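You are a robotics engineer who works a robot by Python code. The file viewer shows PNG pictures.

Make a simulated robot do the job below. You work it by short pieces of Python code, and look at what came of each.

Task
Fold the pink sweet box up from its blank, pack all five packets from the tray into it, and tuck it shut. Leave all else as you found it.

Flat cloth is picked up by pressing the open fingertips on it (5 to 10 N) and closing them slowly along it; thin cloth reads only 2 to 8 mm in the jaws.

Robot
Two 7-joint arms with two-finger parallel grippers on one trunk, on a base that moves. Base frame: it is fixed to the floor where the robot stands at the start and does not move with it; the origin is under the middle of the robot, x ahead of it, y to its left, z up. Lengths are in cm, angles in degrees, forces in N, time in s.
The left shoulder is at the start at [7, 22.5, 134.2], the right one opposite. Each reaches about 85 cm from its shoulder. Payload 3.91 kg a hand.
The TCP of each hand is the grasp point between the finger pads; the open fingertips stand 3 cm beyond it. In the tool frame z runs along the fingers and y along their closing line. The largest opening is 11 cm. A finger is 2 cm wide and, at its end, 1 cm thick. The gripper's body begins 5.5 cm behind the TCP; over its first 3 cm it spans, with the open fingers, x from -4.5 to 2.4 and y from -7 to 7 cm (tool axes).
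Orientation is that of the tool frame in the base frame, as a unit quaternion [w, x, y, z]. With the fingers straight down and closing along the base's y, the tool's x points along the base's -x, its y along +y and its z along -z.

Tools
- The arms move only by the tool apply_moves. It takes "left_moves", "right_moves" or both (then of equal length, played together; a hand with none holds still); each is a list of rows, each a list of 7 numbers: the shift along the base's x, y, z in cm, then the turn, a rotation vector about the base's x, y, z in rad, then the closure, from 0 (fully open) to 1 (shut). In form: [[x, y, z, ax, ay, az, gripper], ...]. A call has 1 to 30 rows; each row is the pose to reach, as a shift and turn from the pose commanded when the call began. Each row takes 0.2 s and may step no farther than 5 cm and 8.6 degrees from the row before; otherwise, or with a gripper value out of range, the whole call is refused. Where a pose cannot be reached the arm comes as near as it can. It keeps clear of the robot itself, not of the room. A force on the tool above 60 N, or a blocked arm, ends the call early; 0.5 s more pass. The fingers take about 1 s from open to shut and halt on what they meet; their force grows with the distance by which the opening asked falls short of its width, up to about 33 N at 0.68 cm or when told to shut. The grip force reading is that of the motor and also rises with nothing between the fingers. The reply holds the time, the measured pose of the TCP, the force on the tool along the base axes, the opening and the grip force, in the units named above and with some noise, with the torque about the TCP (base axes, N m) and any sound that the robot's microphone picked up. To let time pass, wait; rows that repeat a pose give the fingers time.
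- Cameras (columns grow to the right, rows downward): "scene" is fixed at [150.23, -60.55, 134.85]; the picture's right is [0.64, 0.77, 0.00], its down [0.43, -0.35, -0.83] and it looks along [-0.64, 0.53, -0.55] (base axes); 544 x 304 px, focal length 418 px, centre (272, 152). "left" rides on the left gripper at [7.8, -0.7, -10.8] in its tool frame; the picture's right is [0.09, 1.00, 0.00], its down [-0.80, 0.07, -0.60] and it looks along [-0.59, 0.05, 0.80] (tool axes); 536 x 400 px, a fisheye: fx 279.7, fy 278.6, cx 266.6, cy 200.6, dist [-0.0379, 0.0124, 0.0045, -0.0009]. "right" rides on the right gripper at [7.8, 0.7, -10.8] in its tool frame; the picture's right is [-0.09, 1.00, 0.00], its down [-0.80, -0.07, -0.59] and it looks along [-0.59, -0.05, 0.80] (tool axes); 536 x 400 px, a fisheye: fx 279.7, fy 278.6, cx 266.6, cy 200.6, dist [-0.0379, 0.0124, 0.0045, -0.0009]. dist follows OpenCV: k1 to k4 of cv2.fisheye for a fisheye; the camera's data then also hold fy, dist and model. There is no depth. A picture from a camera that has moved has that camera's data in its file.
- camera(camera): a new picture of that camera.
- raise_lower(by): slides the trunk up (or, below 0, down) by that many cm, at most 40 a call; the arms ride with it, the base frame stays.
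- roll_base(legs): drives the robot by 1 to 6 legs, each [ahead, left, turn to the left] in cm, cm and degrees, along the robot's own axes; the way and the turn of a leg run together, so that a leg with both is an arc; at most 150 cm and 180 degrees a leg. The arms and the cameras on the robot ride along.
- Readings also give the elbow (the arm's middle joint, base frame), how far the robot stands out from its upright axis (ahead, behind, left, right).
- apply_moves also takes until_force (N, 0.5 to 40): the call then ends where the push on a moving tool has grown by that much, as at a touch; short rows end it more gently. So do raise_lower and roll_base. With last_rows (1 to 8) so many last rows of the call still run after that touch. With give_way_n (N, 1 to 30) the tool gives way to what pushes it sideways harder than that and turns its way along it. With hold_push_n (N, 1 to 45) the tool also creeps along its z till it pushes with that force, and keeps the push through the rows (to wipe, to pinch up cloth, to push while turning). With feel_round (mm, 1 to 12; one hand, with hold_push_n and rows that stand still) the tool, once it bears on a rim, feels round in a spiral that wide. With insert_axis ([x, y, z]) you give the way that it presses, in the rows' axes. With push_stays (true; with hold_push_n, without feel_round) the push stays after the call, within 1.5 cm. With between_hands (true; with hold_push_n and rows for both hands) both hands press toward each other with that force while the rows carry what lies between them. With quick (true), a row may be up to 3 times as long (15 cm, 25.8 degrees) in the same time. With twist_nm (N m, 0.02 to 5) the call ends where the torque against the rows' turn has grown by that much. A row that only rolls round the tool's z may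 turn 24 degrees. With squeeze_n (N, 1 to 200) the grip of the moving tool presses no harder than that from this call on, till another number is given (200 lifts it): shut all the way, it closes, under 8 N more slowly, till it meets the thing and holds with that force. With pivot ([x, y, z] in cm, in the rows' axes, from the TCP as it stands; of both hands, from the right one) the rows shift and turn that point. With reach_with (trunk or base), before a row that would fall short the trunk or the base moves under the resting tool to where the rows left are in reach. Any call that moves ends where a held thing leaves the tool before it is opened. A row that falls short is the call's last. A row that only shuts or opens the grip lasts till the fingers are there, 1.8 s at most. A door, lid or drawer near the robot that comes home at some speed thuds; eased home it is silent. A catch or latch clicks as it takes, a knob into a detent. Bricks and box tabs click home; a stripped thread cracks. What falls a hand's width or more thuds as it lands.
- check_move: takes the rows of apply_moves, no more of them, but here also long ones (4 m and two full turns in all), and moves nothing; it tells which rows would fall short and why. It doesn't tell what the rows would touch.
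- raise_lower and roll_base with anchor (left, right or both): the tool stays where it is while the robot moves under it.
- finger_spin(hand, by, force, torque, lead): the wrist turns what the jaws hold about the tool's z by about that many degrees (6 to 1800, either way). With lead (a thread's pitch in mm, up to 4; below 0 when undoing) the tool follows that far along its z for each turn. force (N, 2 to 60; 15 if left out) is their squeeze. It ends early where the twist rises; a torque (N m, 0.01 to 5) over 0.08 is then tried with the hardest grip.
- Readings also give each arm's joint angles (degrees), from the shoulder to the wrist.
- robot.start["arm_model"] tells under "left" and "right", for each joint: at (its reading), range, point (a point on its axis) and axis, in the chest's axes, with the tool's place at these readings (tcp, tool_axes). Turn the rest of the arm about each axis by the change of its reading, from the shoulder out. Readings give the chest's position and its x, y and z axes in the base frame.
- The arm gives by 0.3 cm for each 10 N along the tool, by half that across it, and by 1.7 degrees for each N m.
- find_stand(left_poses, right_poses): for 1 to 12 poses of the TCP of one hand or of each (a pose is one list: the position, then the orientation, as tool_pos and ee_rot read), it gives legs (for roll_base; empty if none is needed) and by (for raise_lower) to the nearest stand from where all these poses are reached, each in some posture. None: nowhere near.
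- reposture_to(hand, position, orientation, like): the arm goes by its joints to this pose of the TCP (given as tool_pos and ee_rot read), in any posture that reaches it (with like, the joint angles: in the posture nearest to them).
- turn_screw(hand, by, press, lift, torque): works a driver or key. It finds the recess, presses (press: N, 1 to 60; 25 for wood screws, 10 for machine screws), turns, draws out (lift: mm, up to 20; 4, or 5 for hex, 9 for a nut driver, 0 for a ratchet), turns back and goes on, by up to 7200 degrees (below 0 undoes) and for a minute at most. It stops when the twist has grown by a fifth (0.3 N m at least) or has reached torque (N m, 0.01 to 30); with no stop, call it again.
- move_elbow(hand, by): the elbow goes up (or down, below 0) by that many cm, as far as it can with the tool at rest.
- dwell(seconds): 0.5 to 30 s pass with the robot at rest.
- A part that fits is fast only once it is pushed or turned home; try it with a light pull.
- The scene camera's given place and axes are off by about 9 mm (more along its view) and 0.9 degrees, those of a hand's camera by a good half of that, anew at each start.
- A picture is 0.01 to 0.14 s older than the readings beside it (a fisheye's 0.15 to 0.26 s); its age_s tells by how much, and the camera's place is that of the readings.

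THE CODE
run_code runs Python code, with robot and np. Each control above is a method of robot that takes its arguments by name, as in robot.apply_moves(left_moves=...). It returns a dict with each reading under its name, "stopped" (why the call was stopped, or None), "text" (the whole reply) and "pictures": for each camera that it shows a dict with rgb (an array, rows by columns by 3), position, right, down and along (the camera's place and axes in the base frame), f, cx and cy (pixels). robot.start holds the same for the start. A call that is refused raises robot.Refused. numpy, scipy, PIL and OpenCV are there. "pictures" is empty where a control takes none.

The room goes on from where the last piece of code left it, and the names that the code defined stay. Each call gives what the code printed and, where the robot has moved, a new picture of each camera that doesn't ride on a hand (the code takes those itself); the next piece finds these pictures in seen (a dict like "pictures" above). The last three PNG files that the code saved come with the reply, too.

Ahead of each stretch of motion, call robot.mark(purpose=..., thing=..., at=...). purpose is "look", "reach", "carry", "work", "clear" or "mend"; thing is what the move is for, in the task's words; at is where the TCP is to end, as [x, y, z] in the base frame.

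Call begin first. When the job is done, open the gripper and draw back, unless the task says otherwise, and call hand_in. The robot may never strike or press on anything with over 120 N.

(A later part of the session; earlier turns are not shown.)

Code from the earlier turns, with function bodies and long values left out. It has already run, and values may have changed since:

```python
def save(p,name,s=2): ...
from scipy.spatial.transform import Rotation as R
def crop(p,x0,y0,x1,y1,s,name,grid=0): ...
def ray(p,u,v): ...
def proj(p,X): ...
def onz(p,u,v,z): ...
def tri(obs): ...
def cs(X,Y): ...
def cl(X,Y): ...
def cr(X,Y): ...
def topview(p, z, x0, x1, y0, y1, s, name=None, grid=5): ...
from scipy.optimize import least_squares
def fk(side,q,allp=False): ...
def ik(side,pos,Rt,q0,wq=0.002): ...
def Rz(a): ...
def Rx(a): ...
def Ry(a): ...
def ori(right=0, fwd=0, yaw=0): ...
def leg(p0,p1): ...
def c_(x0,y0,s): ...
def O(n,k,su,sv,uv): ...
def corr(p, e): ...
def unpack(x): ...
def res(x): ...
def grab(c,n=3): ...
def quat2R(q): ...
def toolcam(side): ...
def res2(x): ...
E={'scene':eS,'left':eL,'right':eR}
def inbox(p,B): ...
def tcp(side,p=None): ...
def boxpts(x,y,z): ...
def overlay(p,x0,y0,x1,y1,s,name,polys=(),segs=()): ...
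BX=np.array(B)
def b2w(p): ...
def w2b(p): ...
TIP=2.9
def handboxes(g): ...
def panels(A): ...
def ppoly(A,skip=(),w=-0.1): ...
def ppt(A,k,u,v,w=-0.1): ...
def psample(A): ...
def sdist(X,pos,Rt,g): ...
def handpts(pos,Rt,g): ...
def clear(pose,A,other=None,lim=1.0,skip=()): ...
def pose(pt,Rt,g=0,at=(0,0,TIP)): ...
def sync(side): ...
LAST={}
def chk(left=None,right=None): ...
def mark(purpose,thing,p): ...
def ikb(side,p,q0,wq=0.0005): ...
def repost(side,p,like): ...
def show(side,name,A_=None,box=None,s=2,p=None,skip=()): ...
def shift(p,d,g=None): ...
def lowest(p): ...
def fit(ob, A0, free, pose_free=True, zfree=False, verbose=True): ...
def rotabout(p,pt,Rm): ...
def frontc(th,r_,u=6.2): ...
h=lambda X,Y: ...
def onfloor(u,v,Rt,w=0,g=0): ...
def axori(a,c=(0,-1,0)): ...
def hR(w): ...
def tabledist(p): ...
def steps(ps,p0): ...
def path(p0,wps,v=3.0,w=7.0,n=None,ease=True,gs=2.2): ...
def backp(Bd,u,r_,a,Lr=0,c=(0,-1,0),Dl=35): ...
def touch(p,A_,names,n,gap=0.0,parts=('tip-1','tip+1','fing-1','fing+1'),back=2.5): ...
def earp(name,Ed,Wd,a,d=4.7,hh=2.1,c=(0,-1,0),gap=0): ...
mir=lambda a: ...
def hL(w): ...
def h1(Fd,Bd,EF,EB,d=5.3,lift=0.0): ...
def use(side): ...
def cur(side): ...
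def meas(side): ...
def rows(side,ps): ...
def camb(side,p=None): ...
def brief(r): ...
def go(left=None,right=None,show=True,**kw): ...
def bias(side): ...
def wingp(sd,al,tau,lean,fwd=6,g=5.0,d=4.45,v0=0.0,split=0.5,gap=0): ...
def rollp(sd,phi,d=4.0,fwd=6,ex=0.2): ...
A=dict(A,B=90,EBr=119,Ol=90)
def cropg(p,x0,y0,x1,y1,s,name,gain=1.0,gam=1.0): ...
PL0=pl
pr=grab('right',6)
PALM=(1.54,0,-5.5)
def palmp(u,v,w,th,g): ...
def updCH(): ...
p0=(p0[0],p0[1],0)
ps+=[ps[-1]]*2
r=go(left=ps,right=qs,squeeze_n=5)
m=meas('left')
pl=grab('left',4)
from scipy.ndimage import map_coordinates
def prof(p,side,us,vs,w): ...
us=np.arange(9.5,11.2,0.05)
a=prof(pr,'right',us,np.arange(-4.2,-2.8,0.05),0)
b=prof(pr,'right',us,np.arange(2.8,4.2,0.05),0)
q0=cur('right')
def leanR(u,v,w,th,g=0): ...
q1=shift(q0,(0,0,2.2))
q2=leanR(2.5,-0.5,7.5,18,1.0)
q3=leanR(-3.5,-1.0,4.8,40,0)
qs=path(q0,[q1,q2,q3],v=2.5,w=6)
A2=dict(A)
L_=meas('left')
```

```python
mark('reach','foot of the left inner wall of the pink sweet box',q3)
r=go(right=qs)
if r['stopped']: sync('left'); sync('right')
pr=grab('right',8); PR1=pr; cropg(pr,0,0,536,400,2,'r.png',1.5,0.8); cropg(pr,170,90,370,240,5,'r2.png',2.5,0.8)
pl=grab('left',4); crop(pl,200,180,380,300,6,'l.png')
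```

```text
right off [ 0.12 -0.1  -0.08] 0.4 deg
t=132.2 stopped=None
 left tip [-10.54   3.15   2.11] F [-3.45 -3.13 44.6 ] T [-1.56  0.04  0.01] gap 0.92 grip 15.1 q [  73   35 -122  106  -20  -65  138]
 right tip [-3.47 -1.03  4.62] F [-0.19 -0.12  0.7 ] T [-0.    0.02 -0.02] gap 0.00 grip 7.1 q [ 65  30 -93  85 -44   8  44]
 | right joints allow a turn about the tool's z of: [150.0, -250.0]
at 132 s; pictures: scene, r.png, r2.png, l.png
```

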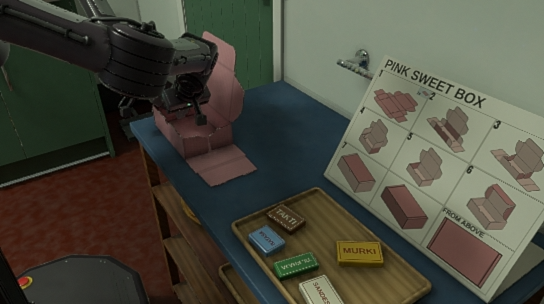

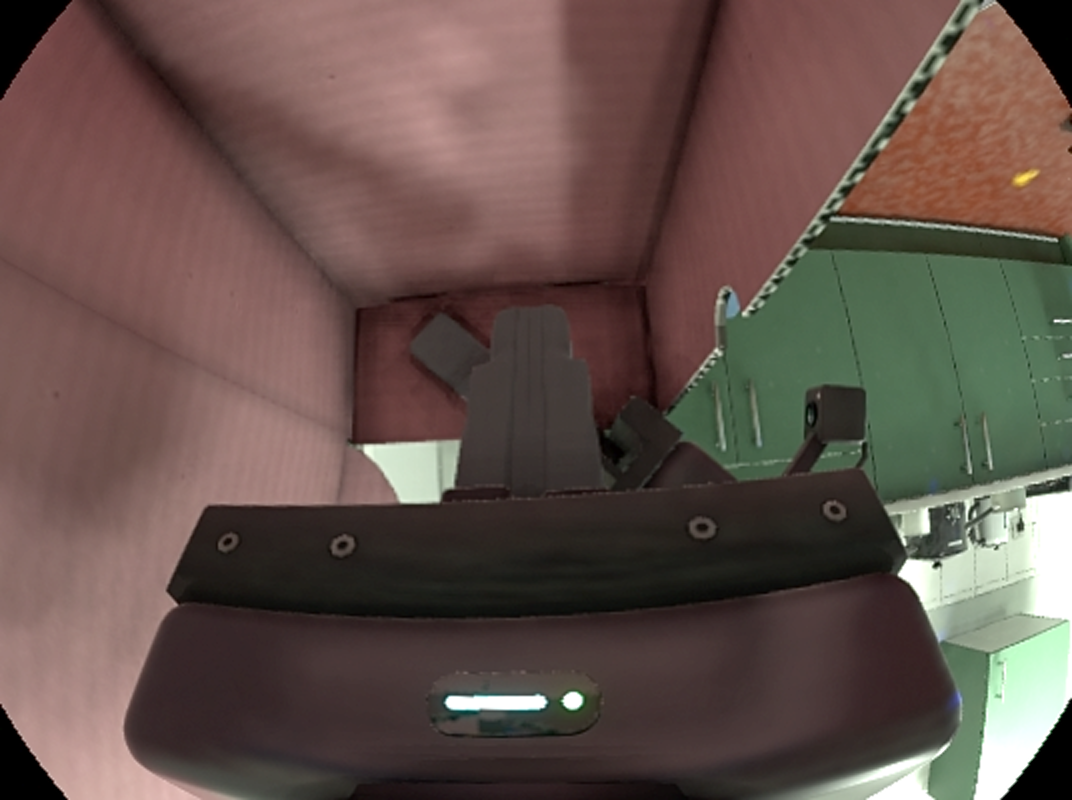

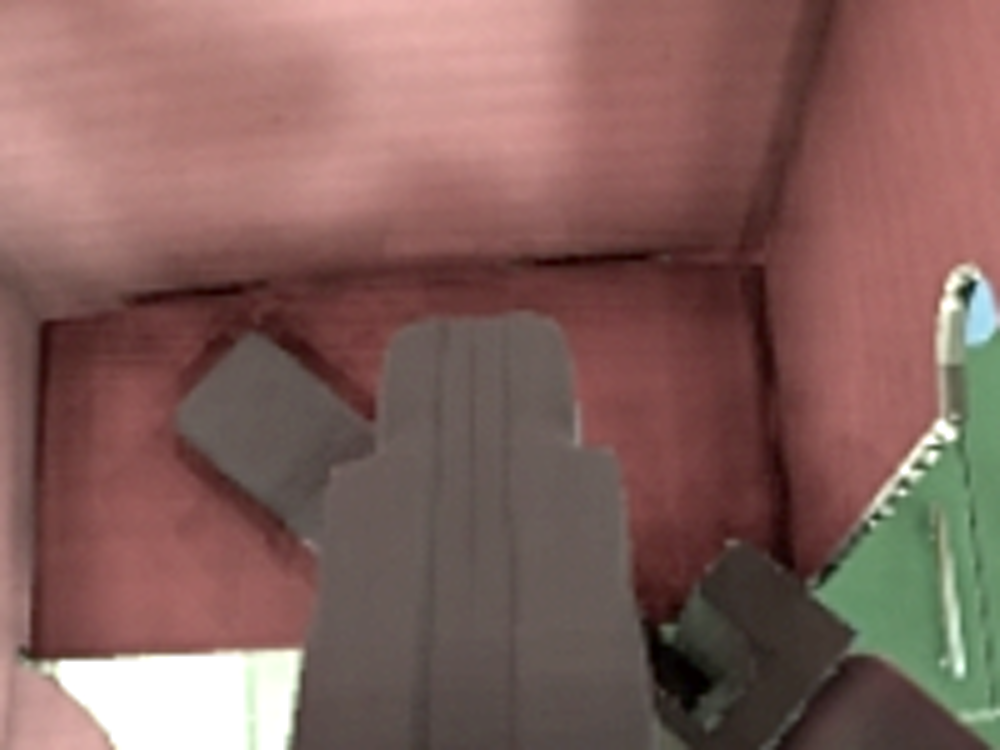

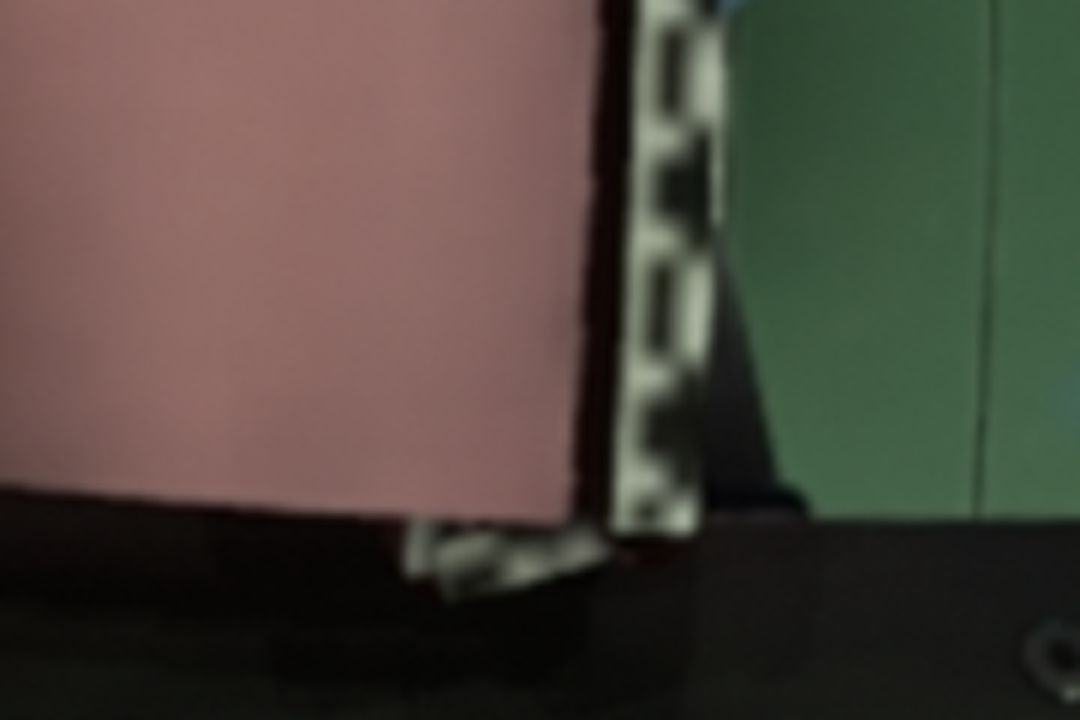

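```python
pr=grab('right',24); PR1=pr
cropg(pr,172,132,252,166,13,'r.png',3.2,1.0); cropg(pr,252,126,332,160,13,'r2.png',3.2,1.0)
pb=camb('right',pr); print(pb['position'])
def profw(p,side,u,vs,ws):
    pb=camb(side,p); W,V=np.meshgrid(ws,vs); X=np.stack([np.full_like(W,u),V,W],-1); q=proj(pb,X)
    return np.stack([map_coordinates(p['rgb'][...,c].astype(float),[q[...,1],q[...,0]],order=3).mean(0) for c in range(3)],-1)
ws=np.arange(-0.7,0.9,0.05)
cols=[profw(pr,'right',-10.05,np.arange(a,b,0.05),ws) for a,b in[(-5.9,-5.3),(-4.2,-2.8),(-1.2,1.2),(2.9,4.2),(5.3,5.8)]]
for i,w in enumerate(ws): print('%.2f'%w,*[c[i].round(0).astype(int) for c in cols])
for v in(-6.58,-4.9,-2.1,2.1,4.9,6.58): print(v,proj(pb,np.array([-10.05,v,0])),proj(pb,np.array([-10.05,v,6.5])))
```

```text
[11.82 -1.79 10.27]
-0.70 [27 13 12] [39 22 20] [46 26 25] [40 23 22] [49 33 31]
-0.65 [26 12 12] [38 21 20] [45 26 25] [39 22 21] [48 32 30]
-0.60 [25 12 11] [37 20 19] [45 26 25] [37 21 20] [47 31 29]
-0.55 [26 12 12] [36 20 18] [45 26 25] [37 21 19] [45 30 28]
-0.50 [25 12 12] [35 19 18] [45 26 25] [36 21 19] [44 29 27]
-0.45 [24 12 11] [34 19 17] [44 26 24] [36 21 19] [43 28 26]
-0.40 [24 11 10] [34 19 17] [43 25 24] [36 21 19] [42 27 25]
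-0.35 [23 10 10] [34 19 17] [41 24 22] [35 20 18] [40 26 24]
-0.30 [23 10  9] [33 18 17] [39 22 21] [33 19 17] [39 25 24]
-0.25 [23 10 10] [31 17 16] [36 19 18] [32 18 17] [38 25 24]
-0.20 [23 10 10] [29 16 15] [33 17 16] [31 18 17] [37 24 23]
-0.15 [24 10 10] [26 14 13] [30 15 14] [29 17 15] [35 22 21]
-0.10 [23 10  9] [23 11 11] [28 14 13] [25 13 12] [32 20 18]
-0.05 [22  9  9] [18  8  7] [27 12 12] [20  9  8] [30 18 16]
0.00 [23  9  9] [13  4  3] [26 11 11] [15  5  5] [29 17 15]
0.05 [24 10 10] [12  3  2] [25 11 11] [12  3  2] [28 16 15]
0.10 [26 12 11] [15  5  5] [26 12 11] [13  3  3] [28 17 15]
0.15 [27 12 12] [18  8  7] [27 13 12] [16  6  6] [29 17 15]
0.20 [27 13 12] [20  9  8] [28 13 13] [20  9  9] [29 16 15]
0.25 [25 12 12] [22 10  9] [27 12 12] [23 10 10] [28 14 13]
0.30 [22  9  9] [24 10 10] [27 12 11] [24 11 10] [27 13 12]
0.35 [19  7  7] [25 11 10] [29 13 12] [25 11 10] [26 12 11]
0.40 [19  7  6] [26 11 11] [30 14 13] [25 11 11] [27 12 11]
0.45 [19  8  7] [27 12 11] [32 15 14] [26 12 11] [27 12 12]
0.50 [19  7  7] [28 12 12] [33 16 15] [26 11 11] [28 13 13]
0.55 [18  7  6] [29 13 12] [33 16 15] [26 11 11] [29 14 13]
0.60 [18  7  6] [30 13 13] [33 16 15] [25 11 10] [29 13 13]
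0.65 [18  7  6] [31 14 13] [33 16 15] [25 11 10] [28 13 12]
0.70 [18  7  6] [31 14 14] [34 16 15] [25 11 10] [28 12 12]
0.75 [18  7  6] [31 14 14] [34 16 15] [26 11 11] [28 12 12]
0.80 [18  7  6] [32 15 14] [34 16 15] [26 12 11] [29 13 13]
0.85 [18  7  6] [32 15 15] [33 16 15] [26 11 11] [30 14 14]
-6.58 [330.02 138.81] [339.5  212.08]
-4.9 [311.08 139.64] [319.15 213.57]
-2.1 [278.79 141.51] [284.25 215.98]
2.1 [230.46 145.37] [231.91 219.22]
4.9 [199.64 148.51] [198.73 221.06]
6.58 [182.05 150.55] [179.93 222.02]
at 132 s; pictures: r.png, r2.png
```

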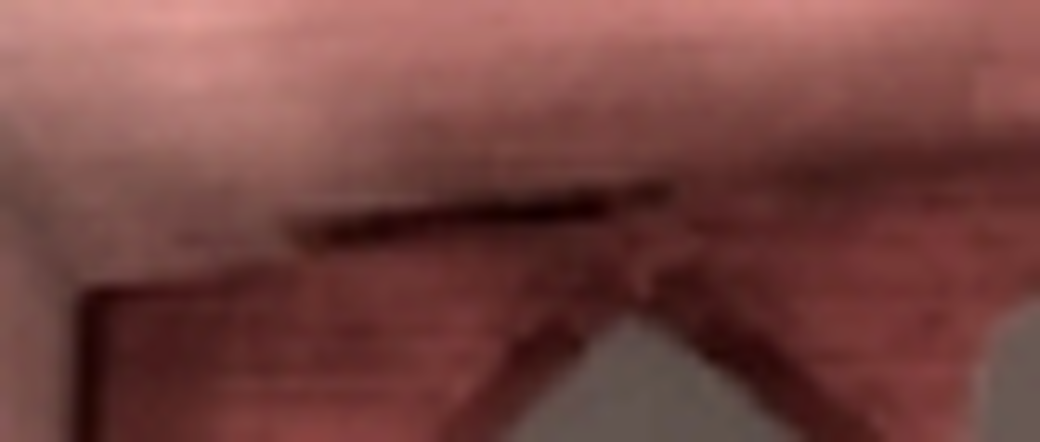

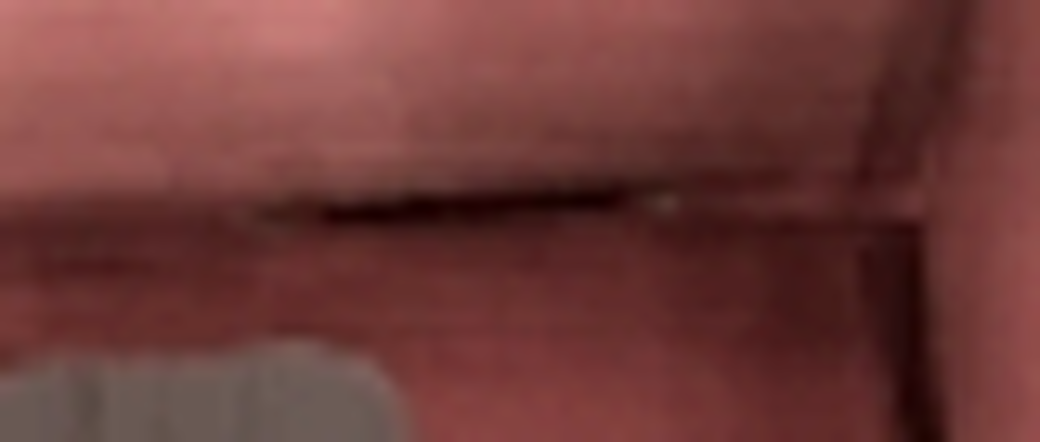

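```python
PL4=pl
p0=cur('left'); p0=(p0[0],p0[1],0)
p1=palmp(-10.42,-4.0,7.15,47,0)
ps=path(p0,[p1],n=3,ease=False)+[shift(p1,(0,0,0),1.45)]*4
mark('mend','left inner wall of the pink sweet box: free its top strip',p1)
r=go(left=ps)
if r['stopped']: sync('left'); sync('right')
pr=grab('right',8); cropg(pr,170,120,370,240,5,'r2.png',2.5,0.8)
pl=grab('left',4); crop(pl,200,180,380,300,6,'l.png'); crop(pl,0,0,536,400,2,'l2.png')
```

```text
left off [-0.11 -0.07  0.05] 0.5 deg
t=134.0 stopped=None
 left tip [-10.56   3.21   2.68] F [0.18 1.03 2.4 ] T [-0.21 -0.03  0.02] gap 1.45 grip 1.2 q [  74   35 -124  108  -18  -67  137]
 right tip [-3.41 -0.97  4.62] F [-0.46 -0.35 -0.6 ] T [0. 0. 0.] gap 0.00 grip 6.5 q [ 65  30 -92  86 -44   8  44]
 | left_mean force: [0.51, 0.97, 2.12]
 | right_mean force: [-0.14, 0.13, -0.11]
 | left joints allow a turn about the tool's z of: [360.0, -180.0]
at 134 s; pictures: scene, r2.png, l.png, l2.png
```

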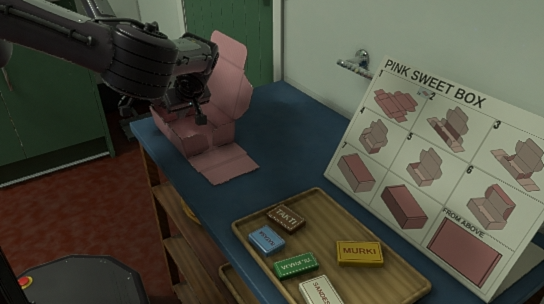

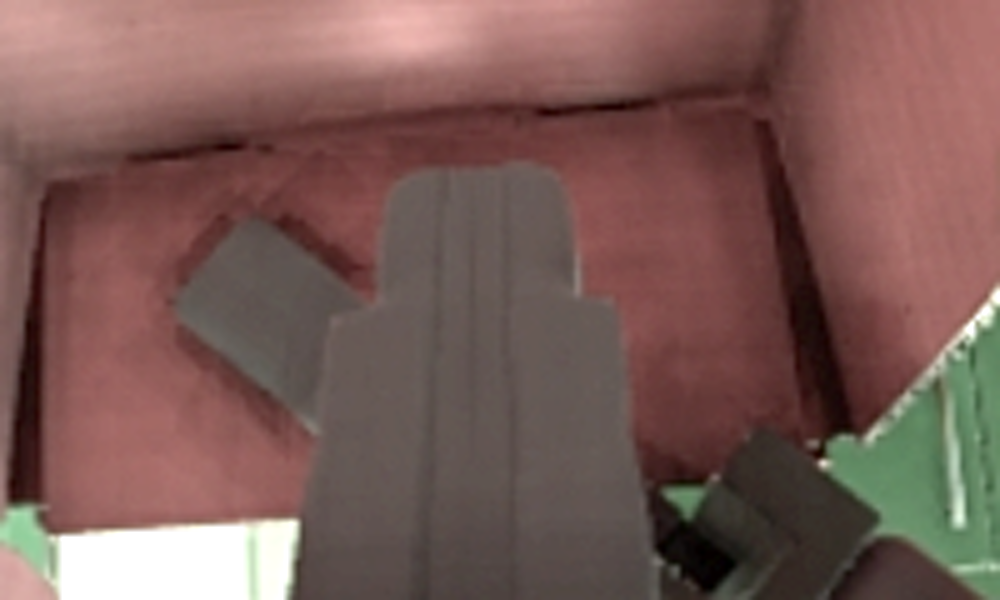

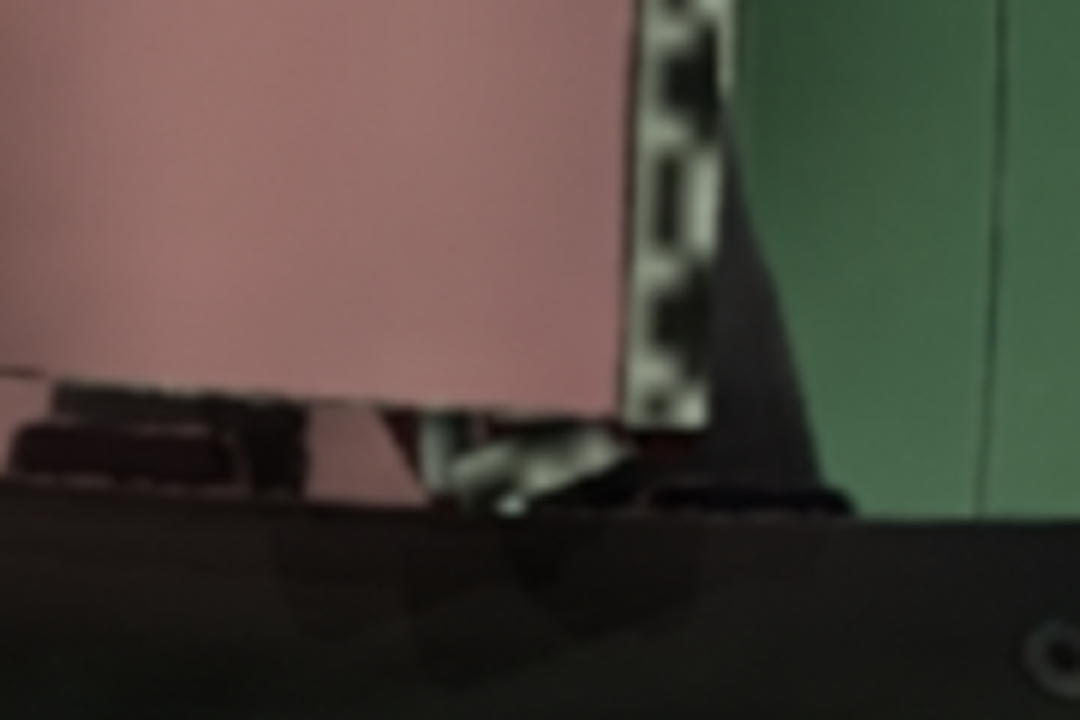

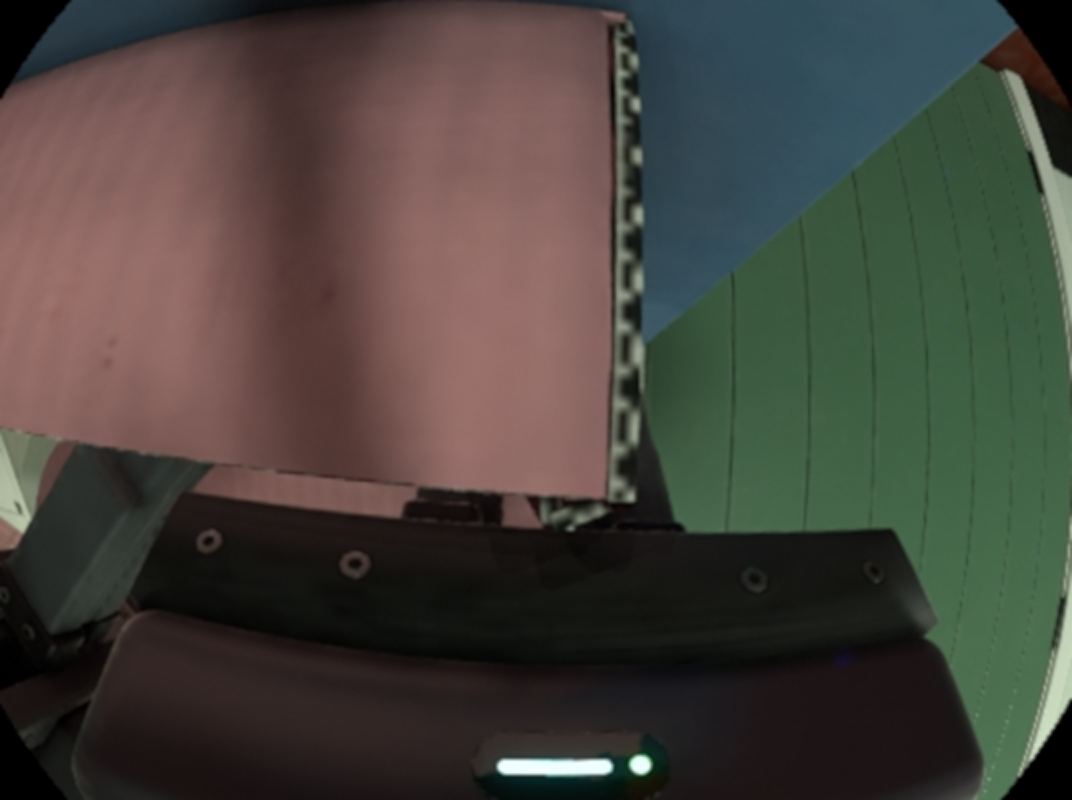

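```python
p0=cur('left'); p0=(p0[0],p0[1],0.8)
ps=[p0]*3+[shift(p0,(0,0,-0.25*i)) for i in range(1,10)]; ps+=[ps[-1]]*2
mark('work','left inner wall of the pink sweet box: press its tabs into the slots',ps[-1])
r=go(left=ps)
if r['stopped']: sync('left'); sync('right')
m=meas('left'); print(m[0]+m[1]@np.array(PALM))
pr=grab('right',8); cropg(pr,170,120,370,240,5,'r2.png',2.5,0.8)
pl=grab('left',4); crop(pl,200,180,380,300,6,'l.png')
```

```text
left off [-0.11 -0.11  1.69] 1.3 deg
t=138.0 stopped=None
 left tip [-10.44   3.     1.95] F [-1.39 -6.01 44.2 ] T [-1.82  0.14  0.07] gap 0.96 grip 6.7 q [  73   35 -122  106  -21  -65  138]
 right tip [-3.4  -1.2   4.73] F [0.37 0.24 0.3 ] T [ 0.   -0.03 -0.02] gap 0.00 grip 6.9 q [ 65  30 -93  85 -44   8  44]
 | left_mean force: [-2.22, -5.24, 44.33]
 | right_mean force: [-0.09, 0.25, 0.07]
 | left joints allow a turn about the tool's z of: [350.0, -180.0]
 | heard: click, click
[-10.5   -4.05   6.7 ]
at 138 s; pictures: scene, r2.png, l.png
```

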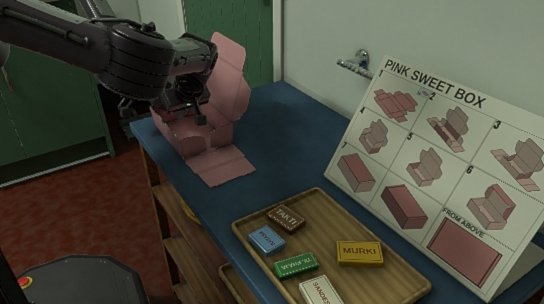

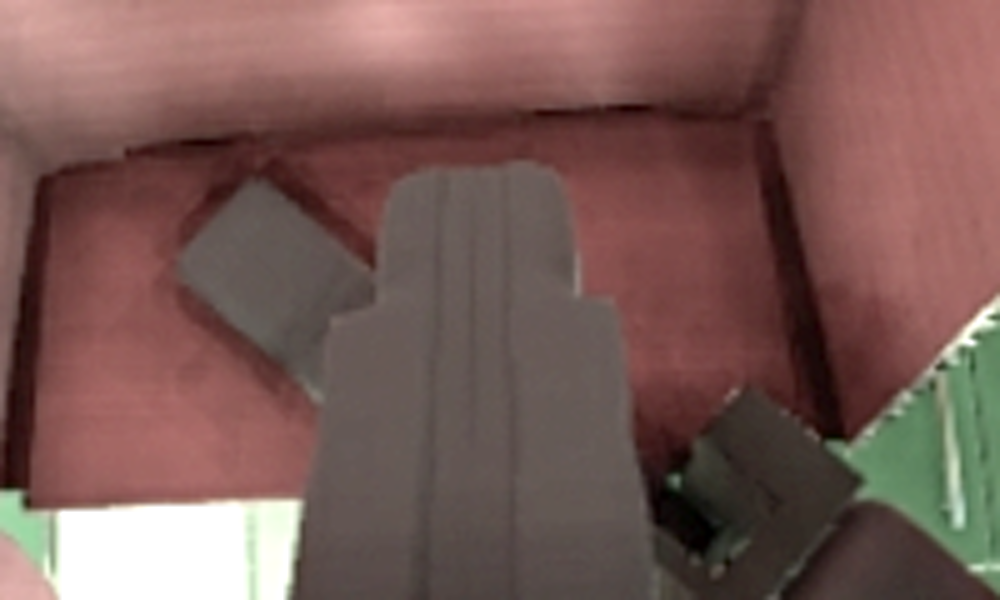

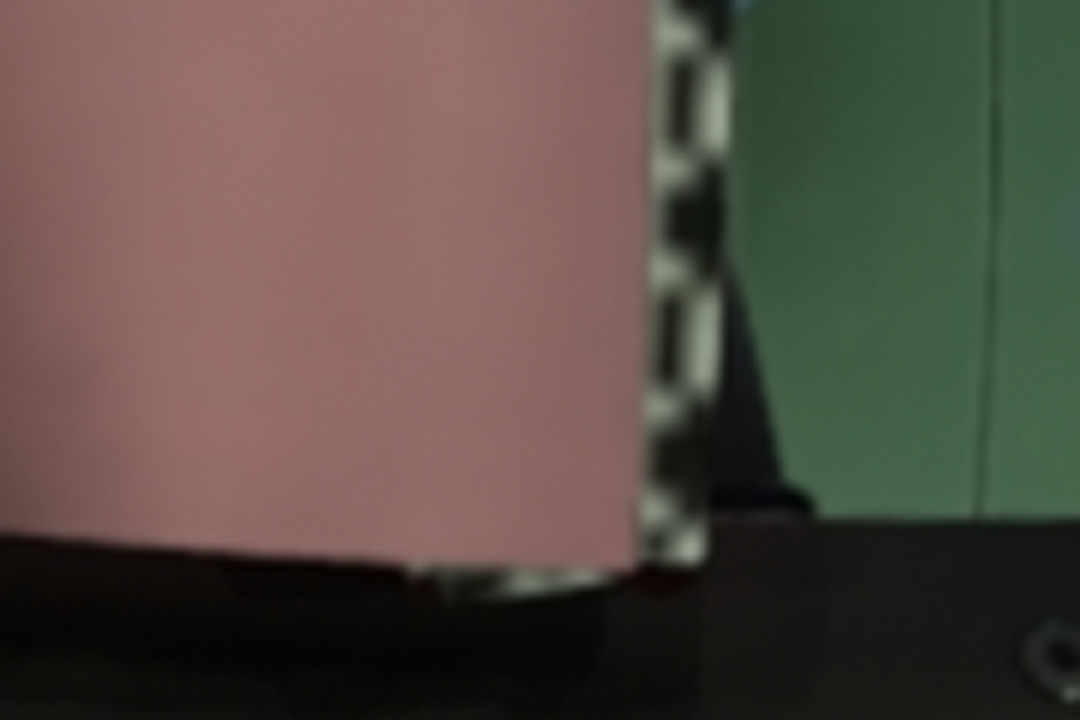

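```python
A.update({'Sl':84,'Il':96,'F':87,'B':87,'EFr':95,'EBr':95,'EFl':90,'EBl':90})
S1=grab('scene',4)
use('right')
pS=corr(S1,E['scene'])
TR=[onz(pS,*q,76.0) if False else None for q in []]
crop(S1,220,175,440,304,5,'s.png',grid=20)
updCH()
PIV=np.array([-10.9,0,-0.2])
def tiltp(p,b): return rotabout(p,PIV,Ry(-b))
lp0=cur('left'); lp0=(lp0[0],lp0[1],0.8)
m=meas('left'); print(m[0]+m[1]@np.array(PALM), lp0[0]+lp0[1]@np.array(PALM))
LH=palmp(-10.42,-3.95,6.72,47,0)
q0=cur('right')
q1=pose((2,-1.5,11),Ry(40)@ori(0,0,65),0); print(ori(0,0,90)[:,0])
q2=pose((16,-1.5,14),Ry(45)@ori(0,0,20),0)
q3=pose((26,-0.5,9),ori(50,6),0)
q4=pose((26.3,0,4.3),ori(50,6),0)
qs=path(q0,[q1,q2,q3,q4],v=4.0,w=8)
n=len(qs); print(n,steps(qs,q0))
ls=path(lp0,[LH],n=3,ease=False)+[LH]*(n-3-7)+[tiltp(LH,b) for b in (0.8,2.4,4.3,6.3,8.2,9.5,10)]
q=np.array(LAST['r']['right_joint angles'])
for p,l in zip(qs,ls):
    b=np.degrees(R.from_matrix(l[1]@LH[1].T).magnitude())*(l is not ls[0])
    q,e,mg,el=ikb('right',p,q)
    print(p[0]+TIP*p[1][:,2],'%.0f'%b,clear(tiltp(p,-b),A,tiltp(l,-b),lim=1.5),q.round(0),'%.2f'%e)
chk(left=ls,right=qs)
```

```text
[-10.5   -4.05   6.7 ] [-10.42  -4.     4.9 ]
[ 1. -0.  0.]
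15 (np.float64(3.7519830895383146), np.float64(7.513953874698935))
[-2.94 -1.08  5.72] 0 ['hand/tip+1 1.5'] [ 62.  31. -88.  85. -48.   7.  45.] 0.00
[-1.42 -1.28  7.95] 0 ['hand/tip+1 2.6'] [ 65.  35. -88.  90. -49.   8.  55.] 0.00
[ 0.26 -1.43  9.84] 0 ['hand/tip+1 4.2'] [ 68.  38. -88.  93. -50.  10.  64.] 0.00
[ 2.14 -1.5  11.06] 0 [] [ 70.  41. -89.  95. -50.  12.  71.] 0.00
[ 4.12 -1.51 11.82] 0 [] [ 71.  44. -89.  96. -51.  15.  78.] 0.00
[ 6.12 -1.52 12.48] 0 [] [ 72.  47. -89.  96. -51.  17.  84.] 0.00
[ 8.22 -1.53 13.04] 0 [] [ 73.  50. -90.  96. -52.  20.  90.] 0.00
[10.48 -1.53 13.5 ] 0 [] [ 73.  53. -90.  95. -53.  23.  95.] 0.00
[13.04 -1.52 13.83] 1 [] [ 73.  56. -90.  94. -53.  27.  99.] 0.00
[16.14 -1.5  14.  ] 2 [] [ 73.  59. -90.  93. -54.  31. 102.] 0.00
[19.74 -1.31 13.29] 4 [] [ 72.  61. -90.  88. -54.  35. 103.] 0.00
[23.11 -0.99 11.86] 6 [] [ 70.  62. -90.  83. -54.  39. 103.] 0.00
[25.84 -0.57  9.49] 8 [] [ 67.  61. -91.  75. -53.  43. 101.] 0.00
[26.27 -0.15  5.79] 10 ['table -1.1'] [ 64.  56. -91.  67. -52.  45.  97.] 0.00
[26.3 -0.   4.3] 10 ['table -2.9'] [ 62.  54. -92.  64. -51.  45.  96.] 0.00
every row is in reach
at 138 s; pictures: scene, s.png
```

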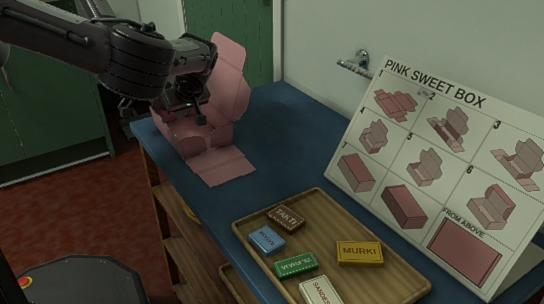

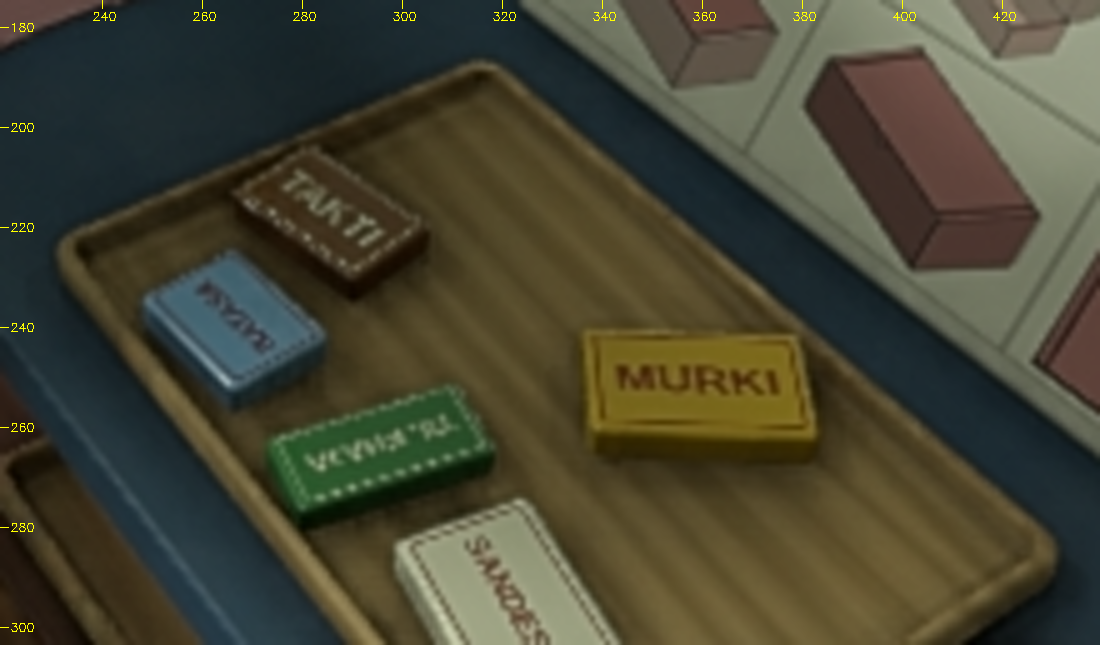

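```python
use('right')
for px in[(231,224),(317,186),(430,284)]: print(w2b(onz(pS,*px,76.0)))
mark('reach','right side wing of the pink sweet box',q4)
r=go(left=ls,right=qs,squeeze_n=25)
if r['stopped']: sync('left'); sync('right')
pr=grab('right',4); cropg(pr,0,0,536,400,2,'r.png',1.2,0.9)
S2=grab('scene',4); crop(S2,120,20,360,220,4,'s.png')
```

```text
[39.1  -8.2   1.73]
[38.98 13.22  1.73]
[70.04 12.71  1.73]
  left off [0.07 0.13 0.18] 0.2 deg
  right off [-0.11  0.12  0.06] 0.3 deg
t=142.1 stopped=None
 left tip [-10.77   3.23   2.26] F [-0.56  0.44  7.2 ] T [-0.56  0.05 -0.04] gap 0.95 grip 18.2 q [  77   39 -132  109    4  -59  129]
 right tip [26.17  0.04  4.36] F [0.14 0.52 0.4 ] T [-0.    0.01  0.01] gap 0.00 grip 6.8 q [ 56  55 -80  65 -58  41  91]
 | left joints allow a turn about the tool's z of: [330.0, -170.0]
 | right joints allow a turn about the tool's z of: [90.0, -310.0]
at 142 s; pictures: scene, r.png, s.png
```

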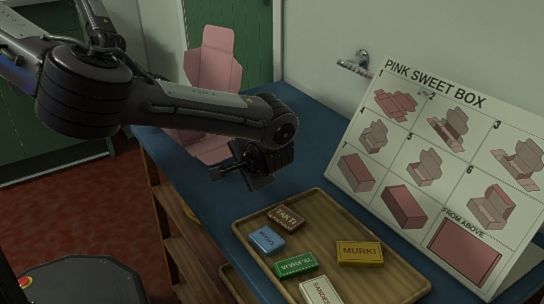

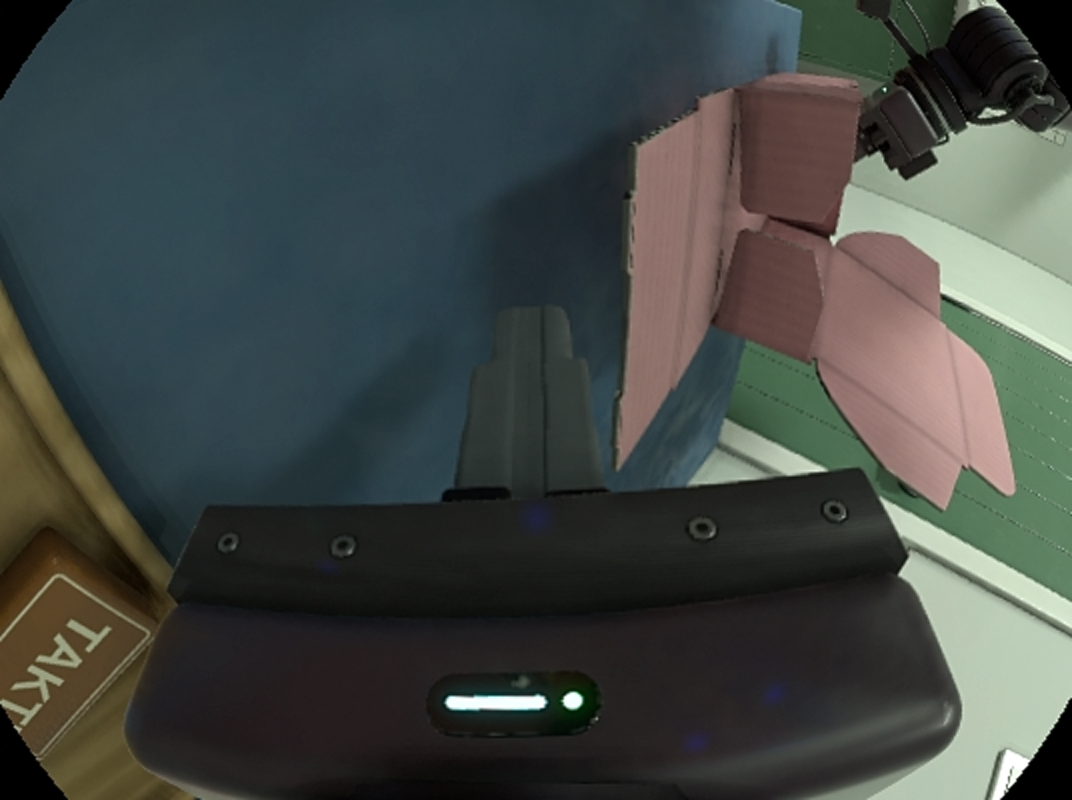

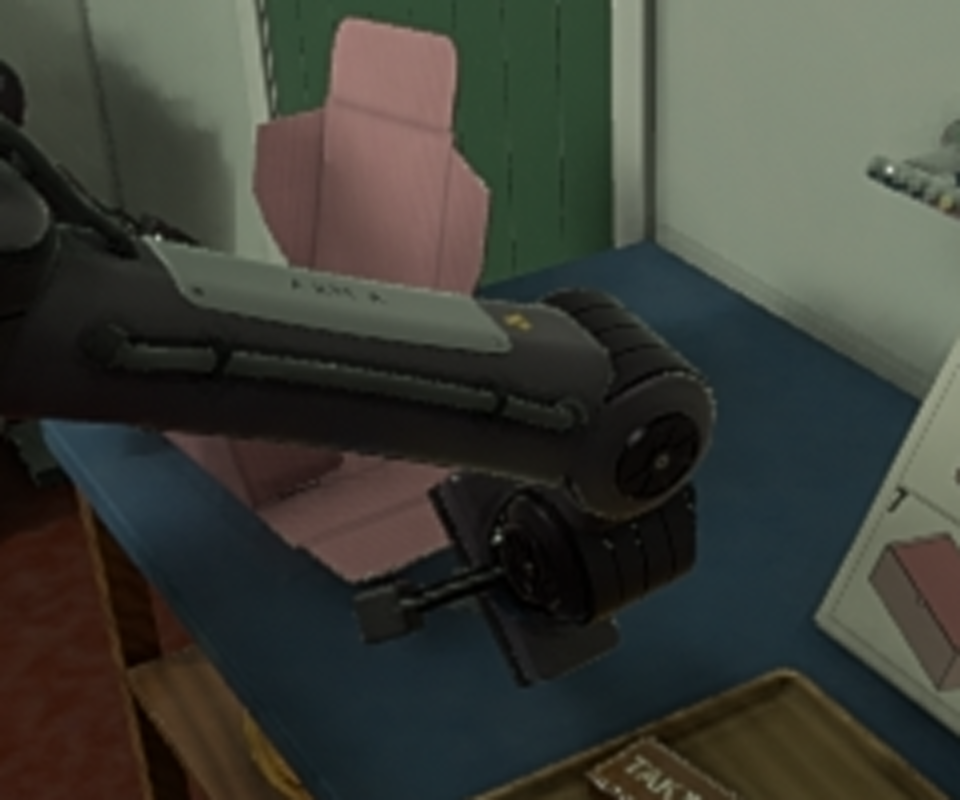

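```python
def fit6(ob,A0,free,x0=(0,0,0,0,0,0),wp=(0.01,0.01,0.01,0.01,0.01,0.01),side='right',verbose=True):
    # pose relative to the current box frame: du,dv,dw, rot about u,v,w (deg) about PIV
    use(side); cams={}
    for o in ob:
        if id(o[1]) not in cams: cams[id(o[1])]=inbox(corr(o[1],E[o[0]]),BX)
    def f(x):
        Aq=dict(A0); Aq.update(dict(zip(free,x[6:]))); Pn=panels(Aq); out=[]; Rm=Rz(x[5])@Ry(x[4])@Rx(x[3])
        for o in ob:
            n,p,k,u,v,uv=o[:6]; w=o[6] if len(o)>6 else 0
            X=(Pn[k][0]@np.array([u,v,w,1.]))[:3]; X=PIV+Rm@(X-PIV)+x[:3]
            out.extend(proj(cams[id(p)],X)-np.array(uv))
        out.extend((x[:6]-np.array(x0))*np.array(wp)); out.extend((x[6:]-np.array([A0.get(k,0) for k in free]))*0.005)
        return np.array(out)
    s=least_squares(f,np.r_[x0,[A0.get(k,0) for k in free]],loss='soft_l1')
    Aq=dict(A0); Aq.update({k:round(float(a),1) for k,a in zip(free,s.x[6:])})
    if verbose: print('pose',s.x[:6],{k:Aq[k] for k in free}); print(np.round(s.fun[:2*len(ob)].reshape(-1,2),1).tolist())
    return s.x[:6],Aq
ob=[('right',pr,'Ir',23.9,-6.11,h(636,143)),('right',pr,'Ir',23.9,6.11,h(617,468)),('right',pr,'Or',17.1,-6.8,h(699,98)),('right',pr,'Or',17.1,6.8,h(676,387)),('right',pr,'Or',10.8,-6.8,h(738,88)),
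('right',pr,'EFr',16.75,-6.95,h(748,210)),('right',pr,'EFr',16.75,-11.18,h(822,222)),('right',pr,'EFr',14.23,-12.5,h(850,183)),('right',pr,'EFr',10.5,-12.75,h(858,95)),
('right',pr,'EBr',16.75,6.95,h(742,230)),('right',pr,'EBr',16.75,11.18,h(812,250)),('right',pr,'EBr',14.23,12.5,h(823,293)),('right',pr,'EBr',10.5,12.75,h(812,360)),('right',pr,'EBr',10.5,6.93,h(716,325)),
('right',pr,'L',9.7,25.75,h(965,465)),('right',pr,'Dr',15.1,23.36,h(945,510)),('right',pr,'L',-9.7,25.75,h(942,322)),('right',pr,'Dl',-15.1,23.36,h(939,265))]
x,Aq=fit6(ob,A,['F','B','EFr','EBr','Or','L','Dr','Dl'],x0=(0,0,0,0,-10,0),wp=(2,2,10,2,0.01,0.1))
cropg(pr,340,25,450,195,6,'r.png',1.6,0.9)
```

```text
pose [ -0.06   1.31   0.18   2.96 -10.18  -0.85] {'F': 84.1, 'B': 85.7, 'EFr': 88.2, 'EBr': 91.0, 'Or': -1.7, 'L': -15.3, 'Dr': -1.4, 'Dl': 42.9}
[[-0.4, 0.1], [0.3, -0.1], [1.4, 0.1], [-0.4, 0.5], [-1.1, 0.3], [-2.9, 0.1], [0.5, -0.3], [0.9, -3.2], [0.7, 3.5], [-1.9, -2.5], [1.4, -0.2], [1.1, 3.4], [-1.1, -0.8], [-0.3, -0.0], [0.3, -0.2], [-0.5, -0.6], [-1.0, 0.8], [-0.5, -1.0]]
at 142 s; pictures: r.png
```

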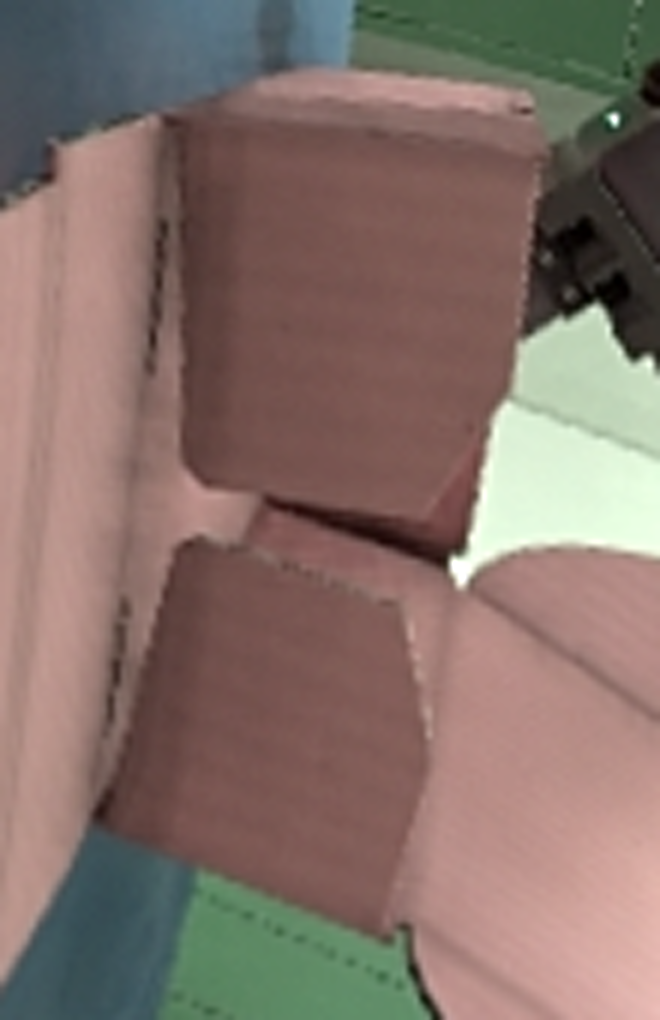

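```python
x,Aq=fit6(ob,A,['F','B','EFr','EBr','Or','L','Dr','Dl'],x0=(0,0.3,0,0,-10,0),wp=(4,4,20,20,0.01,1))
A.update({'F':85,'B':85.5,'EFr':93,'EBr':93,'L':-14,'Dl':40})
use('right'); q0=cur('right')
sch=[(10,-1.7,0,50,0,4.7,0.9),(10,-1.7,0,50,0,4.6,0.0),(8,8,0,50,0,4.6,0),(5,20,0,49,0.4,4.6,0),(2,33,0,47,1.3,4.6,0),(0,45,1,44,2.3,4.55,0),(-0.5,57,2,39,3.3,4.5,0),(-0.5,69,2,34,4.2,4.5,0),(-0.5,81,3,29,4.8,4.45,0),(-0.5,90,4,24,5,4.45,0),
(-0.5,91,18,20,5,4.45,0),(-0.5,91,34,16,5,4.45,0),(-0.5,91,50,11,5,4.45,0),(-0.5,91,66,6,5,4.45,0),(-0.5,91,78,3,5,4.45,0),(-0.5,91,82,2,5,4.45,0)]
qs=[];ls=[];As=[]
for b,al,tau,lean,g,d,gp in sch:
    p,Aq=wingp('r',al,tau,lean-max(b,0),6,g,d,v0=0.3,gap=gp); p=shift(p,(0.15,0,0)); Aq={**A,**Aq}
    l=shift(tiltp(LH,b),(0,0,-0.25 if b<1 else 0)); pw=tiltp(p,max(b,0))
    qs.append(pw); ls.append(l); As.append(Aq)
    print(b,al,tau,pw[0]+TIP*pw[1][:,2],clear(p,Aq,tiltp(l,-max(b,0)),lim=0.7), 'low %.1f'%handpts(*pw)[:,2].min())
pre=path(q0,[qs[0]],n=2,ease=False)[:1]; qs=pre+qs; ls=[ls[0]]+ls
print(steps(qs,q0)); chk(left=ls,right=qs)
```

```text
pose [  0.28   0.96   0.07   0.04 -10.64  -0.33] {'F': 83.8, 'B': 85.6, 'EFr': 90.9, 'EBr': 99.1, 'Or': -2.7, 'L': -11.7, 'Dr': 1.6, 'Dl': 52.7}
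[[0.5, 0.8], [-5.9, -0.1], [4.1, -0.1], [-4.8, 0.0], [1.9, -0.3], [-2.1, -0.7], [1.2, 0.5], [2.7, -1.3], [4.4, 5.9], [-1.1, -4.4], [1.0, -0.7], [-0.6, 3.6], [-4.5, 0.4], [-3.3, -0.7], [-1.6, -0.4], [-1.1, -1.5], [-2.8, -0.5], [-0.4, -3.6]]
10 -1.7 0 [23.23  0.33  0.12] ['table -6.3'] low -0.4
10 -1.7 0 [22.94  0.33  1.42] ['Ir/fing+1 0.1', 'table -4.9'] low 0.9
8 8 0 [22.93  0.33  3.24] ['Ir/fing+1 0.1', 'table -2.0'] low 2.7
5 20 0 [22.41  0.35  5.01] ['Ir/tip+1 0.1'] low 4.3
2 33 0 [21.71  0.38  5.79] ['Ir/tip+1 0.1'] low 4.7
0 45 1 [20.58  0.41  6.6 ] ['Ir/tip+1 0.1'] low 5.1
-0.5 57 2 [19.11  0.44  8.02] ['Ir/tip+1 0.1'] low 6.4
-0.5 69 2 [17.46  0.45  9.08] ['Ir/tip+1 0.1'] low 7.3
-0.5 81 3 [15.41  0.44  9.79] ['Ir/tip+1 0.1'] low 8.1
-0.5 90 4 [13.72  0.42 10.14] ['Ir/tip+1 0.1'] low 8.7
-0.5 91 18 [12.41  0.4  10.19] ['Ir/tip+1 0.2'] low 8.9
-0.5 91 34 [11.21  0.38  9.88] ['Ir/tip+1 0.2'] low 8.9
-0.5 91 50 [10.19  0.36  9.31] ['Ir/tip+1 0.1'] low 8.6
-0.5 91 66 [9.4  0.33 8.44] ['Ir/tip+1 0.1'] low 8.0
-0.5 91 78 [9.01 0.32 7.62] ['Ir/tip+1 0.0'] low 7.3
-0.5 91 82 [8.93 0.31 7.33] ['Ir/tip+1 0.0'] low 7.1
(np.float64(2.614768732987389), np.float64(9.98626052473139))
every row is in reach
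at 142 s; pictures: scene
```

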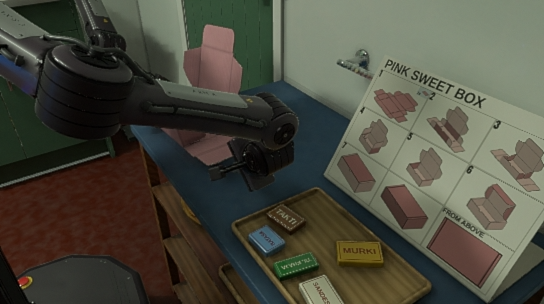

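```python
use('right'); q0=cur('right')
qs=[];ls=[];As=[]
sch[0]=(10,-1.7,0,50,0,4.9,0.5)
for b,al,tau,lean,g,d,gp in sch:
    p,Aq=wingp('r',al,tau,lean+max(b,0),6,g,d,v0=0.6,gap=gp); p=shift(p,(0.15,0,0)); Aq={**A,**Aq}
    l=shift(tiltp(LH,b),(0,0,-0.3 if b<1 else 0)); pw=tiltp(p,max(b,0))
    qs.append(pw); ls.append(l); As.append(Aq)
    print(b,al,tau,pw[0]+TIP*pw[1][:,2],clear(p,Aq,tiltp(l,-max(b,0)),lim=0.7), 'low %.1f'%handpts(*pw)[:,2].min())
pre=path(q0,[qs[0]],n=2,ease=False)[:1]; qs=pre+qs; ls=[ls[0]]+ls
print(steps(qs,q0)); chk(left=ls,right=qs)
```

```text
10 -1.7 0 [22.9   0.64  3.03] ['Ir/tip+1 0.6', 'table -3.6'] low 2.3
10 -1.7 0 [22.54  0.64  3.39] ['Ir/tip+1 0.1', 'table -3.2'] low 2.6
8 8 0 [22.47  0.64  4.5 ] ['Ir/tip+1 0.1', 'table -0.8'] low 3.8
5 20 0 [22.18  0.65  5.25] ['Ir/tip+1 0.1'] low 4.4
2 33 0 [21.6   0.68  5.84] ['Ir/tip+1 0.1'] low 4.6
0 45 1 [20.58  0.71  6.59] ['Ir/tip+1 0.1'] low 5.1
-0.5 57 2 [19.12  0.74  8.01] ['Ir/tip+1 0.1'] low 6.3
-0.5 69 2 [17.48  0.75  9.08] ['Ir/tip+1 0.1'] low 7.3
-0.5 81 3 [15.42  0.74  9.78] ['Ir/tip+1 0.1'] low 8.1
-0.5 90 4 [13.74  0.72 10.14] ['Ir/tip+1 0.1'] low 8.7
-0.5 91 18 [12.41  0.7  10.19] ['Ir/tip+1 0.1'] low 8.9
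-0.5 91 34 [11.21  0.68  9.88] ['Ir/tip+1 0.2'] low 8.9
-0.5 91 50 [10.19  0.66  9.31] ['Ir/tip+1 0.1'] low 8.6
-0.5 91 66 [9.4  0.63 8.45] ['Ir/tip+1 0.1'] low 8.0
-0.5 91 78 [9.02 0.62 7.63] ['Ir/tip+1 0.1'] low 7.4
-0.5 91 82 [8.93 0.61 7.34] ['Ir/tip+1 0.0'] low 7.1
(np.float64(2.4199383591300965), np.float64(5.000000000000004))
every row is in reach
at 142 s; pictures: scene
```

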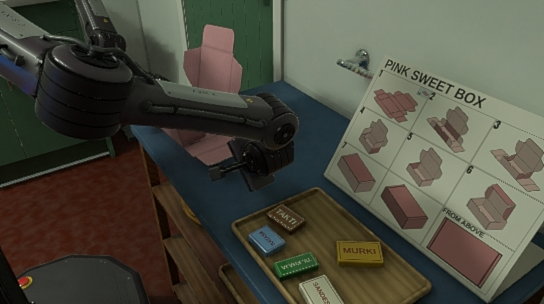

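```python
mark('work','right side wall of the pink sweet box: fold it up',qs[10])
r=go(left=ls[:11],right=qs[:11])
if r['stopped']: sync('left'); sync('right')
pr=grab('right',4); cropg(pr,0,0,536,400,2,'r.png',1.2,0.9)
show('right','r2.png',As[9],p=pr)
S2=grab('scene',4); crop(S2,120,20,360,220,4,'s.png')
```

```text
left off [-0.1  -0.06  0.54] 0.7 deg
  right off [ 0.31 -0.02 -0.11] 0.5 deg
t=145.1 stopped=None
 left tip [-10.47   3.17   2.28] F [ 0.63  1.49 11.3 ] T [-0.86 -0.04  0.04] gap 0.95 grip 18.7 q [  70   38 -119  107  -14  -67  128]
 right tip [13.95  0.73 10.11] F [ 1.13 -0.17  0.  ] T [-0.04 -0.03  0.04] gap 5.24 grip 0.1 q [ 65  49 -77  97 -65  -1 126]
 | left joints allow a turn about the tool's z of: [360.0, -180.0]
 | right joints allow a turn about the tool's z of: [50.0, -320.0]
at 145 s; pictures: scene, r.png, r2.png, s.png
```

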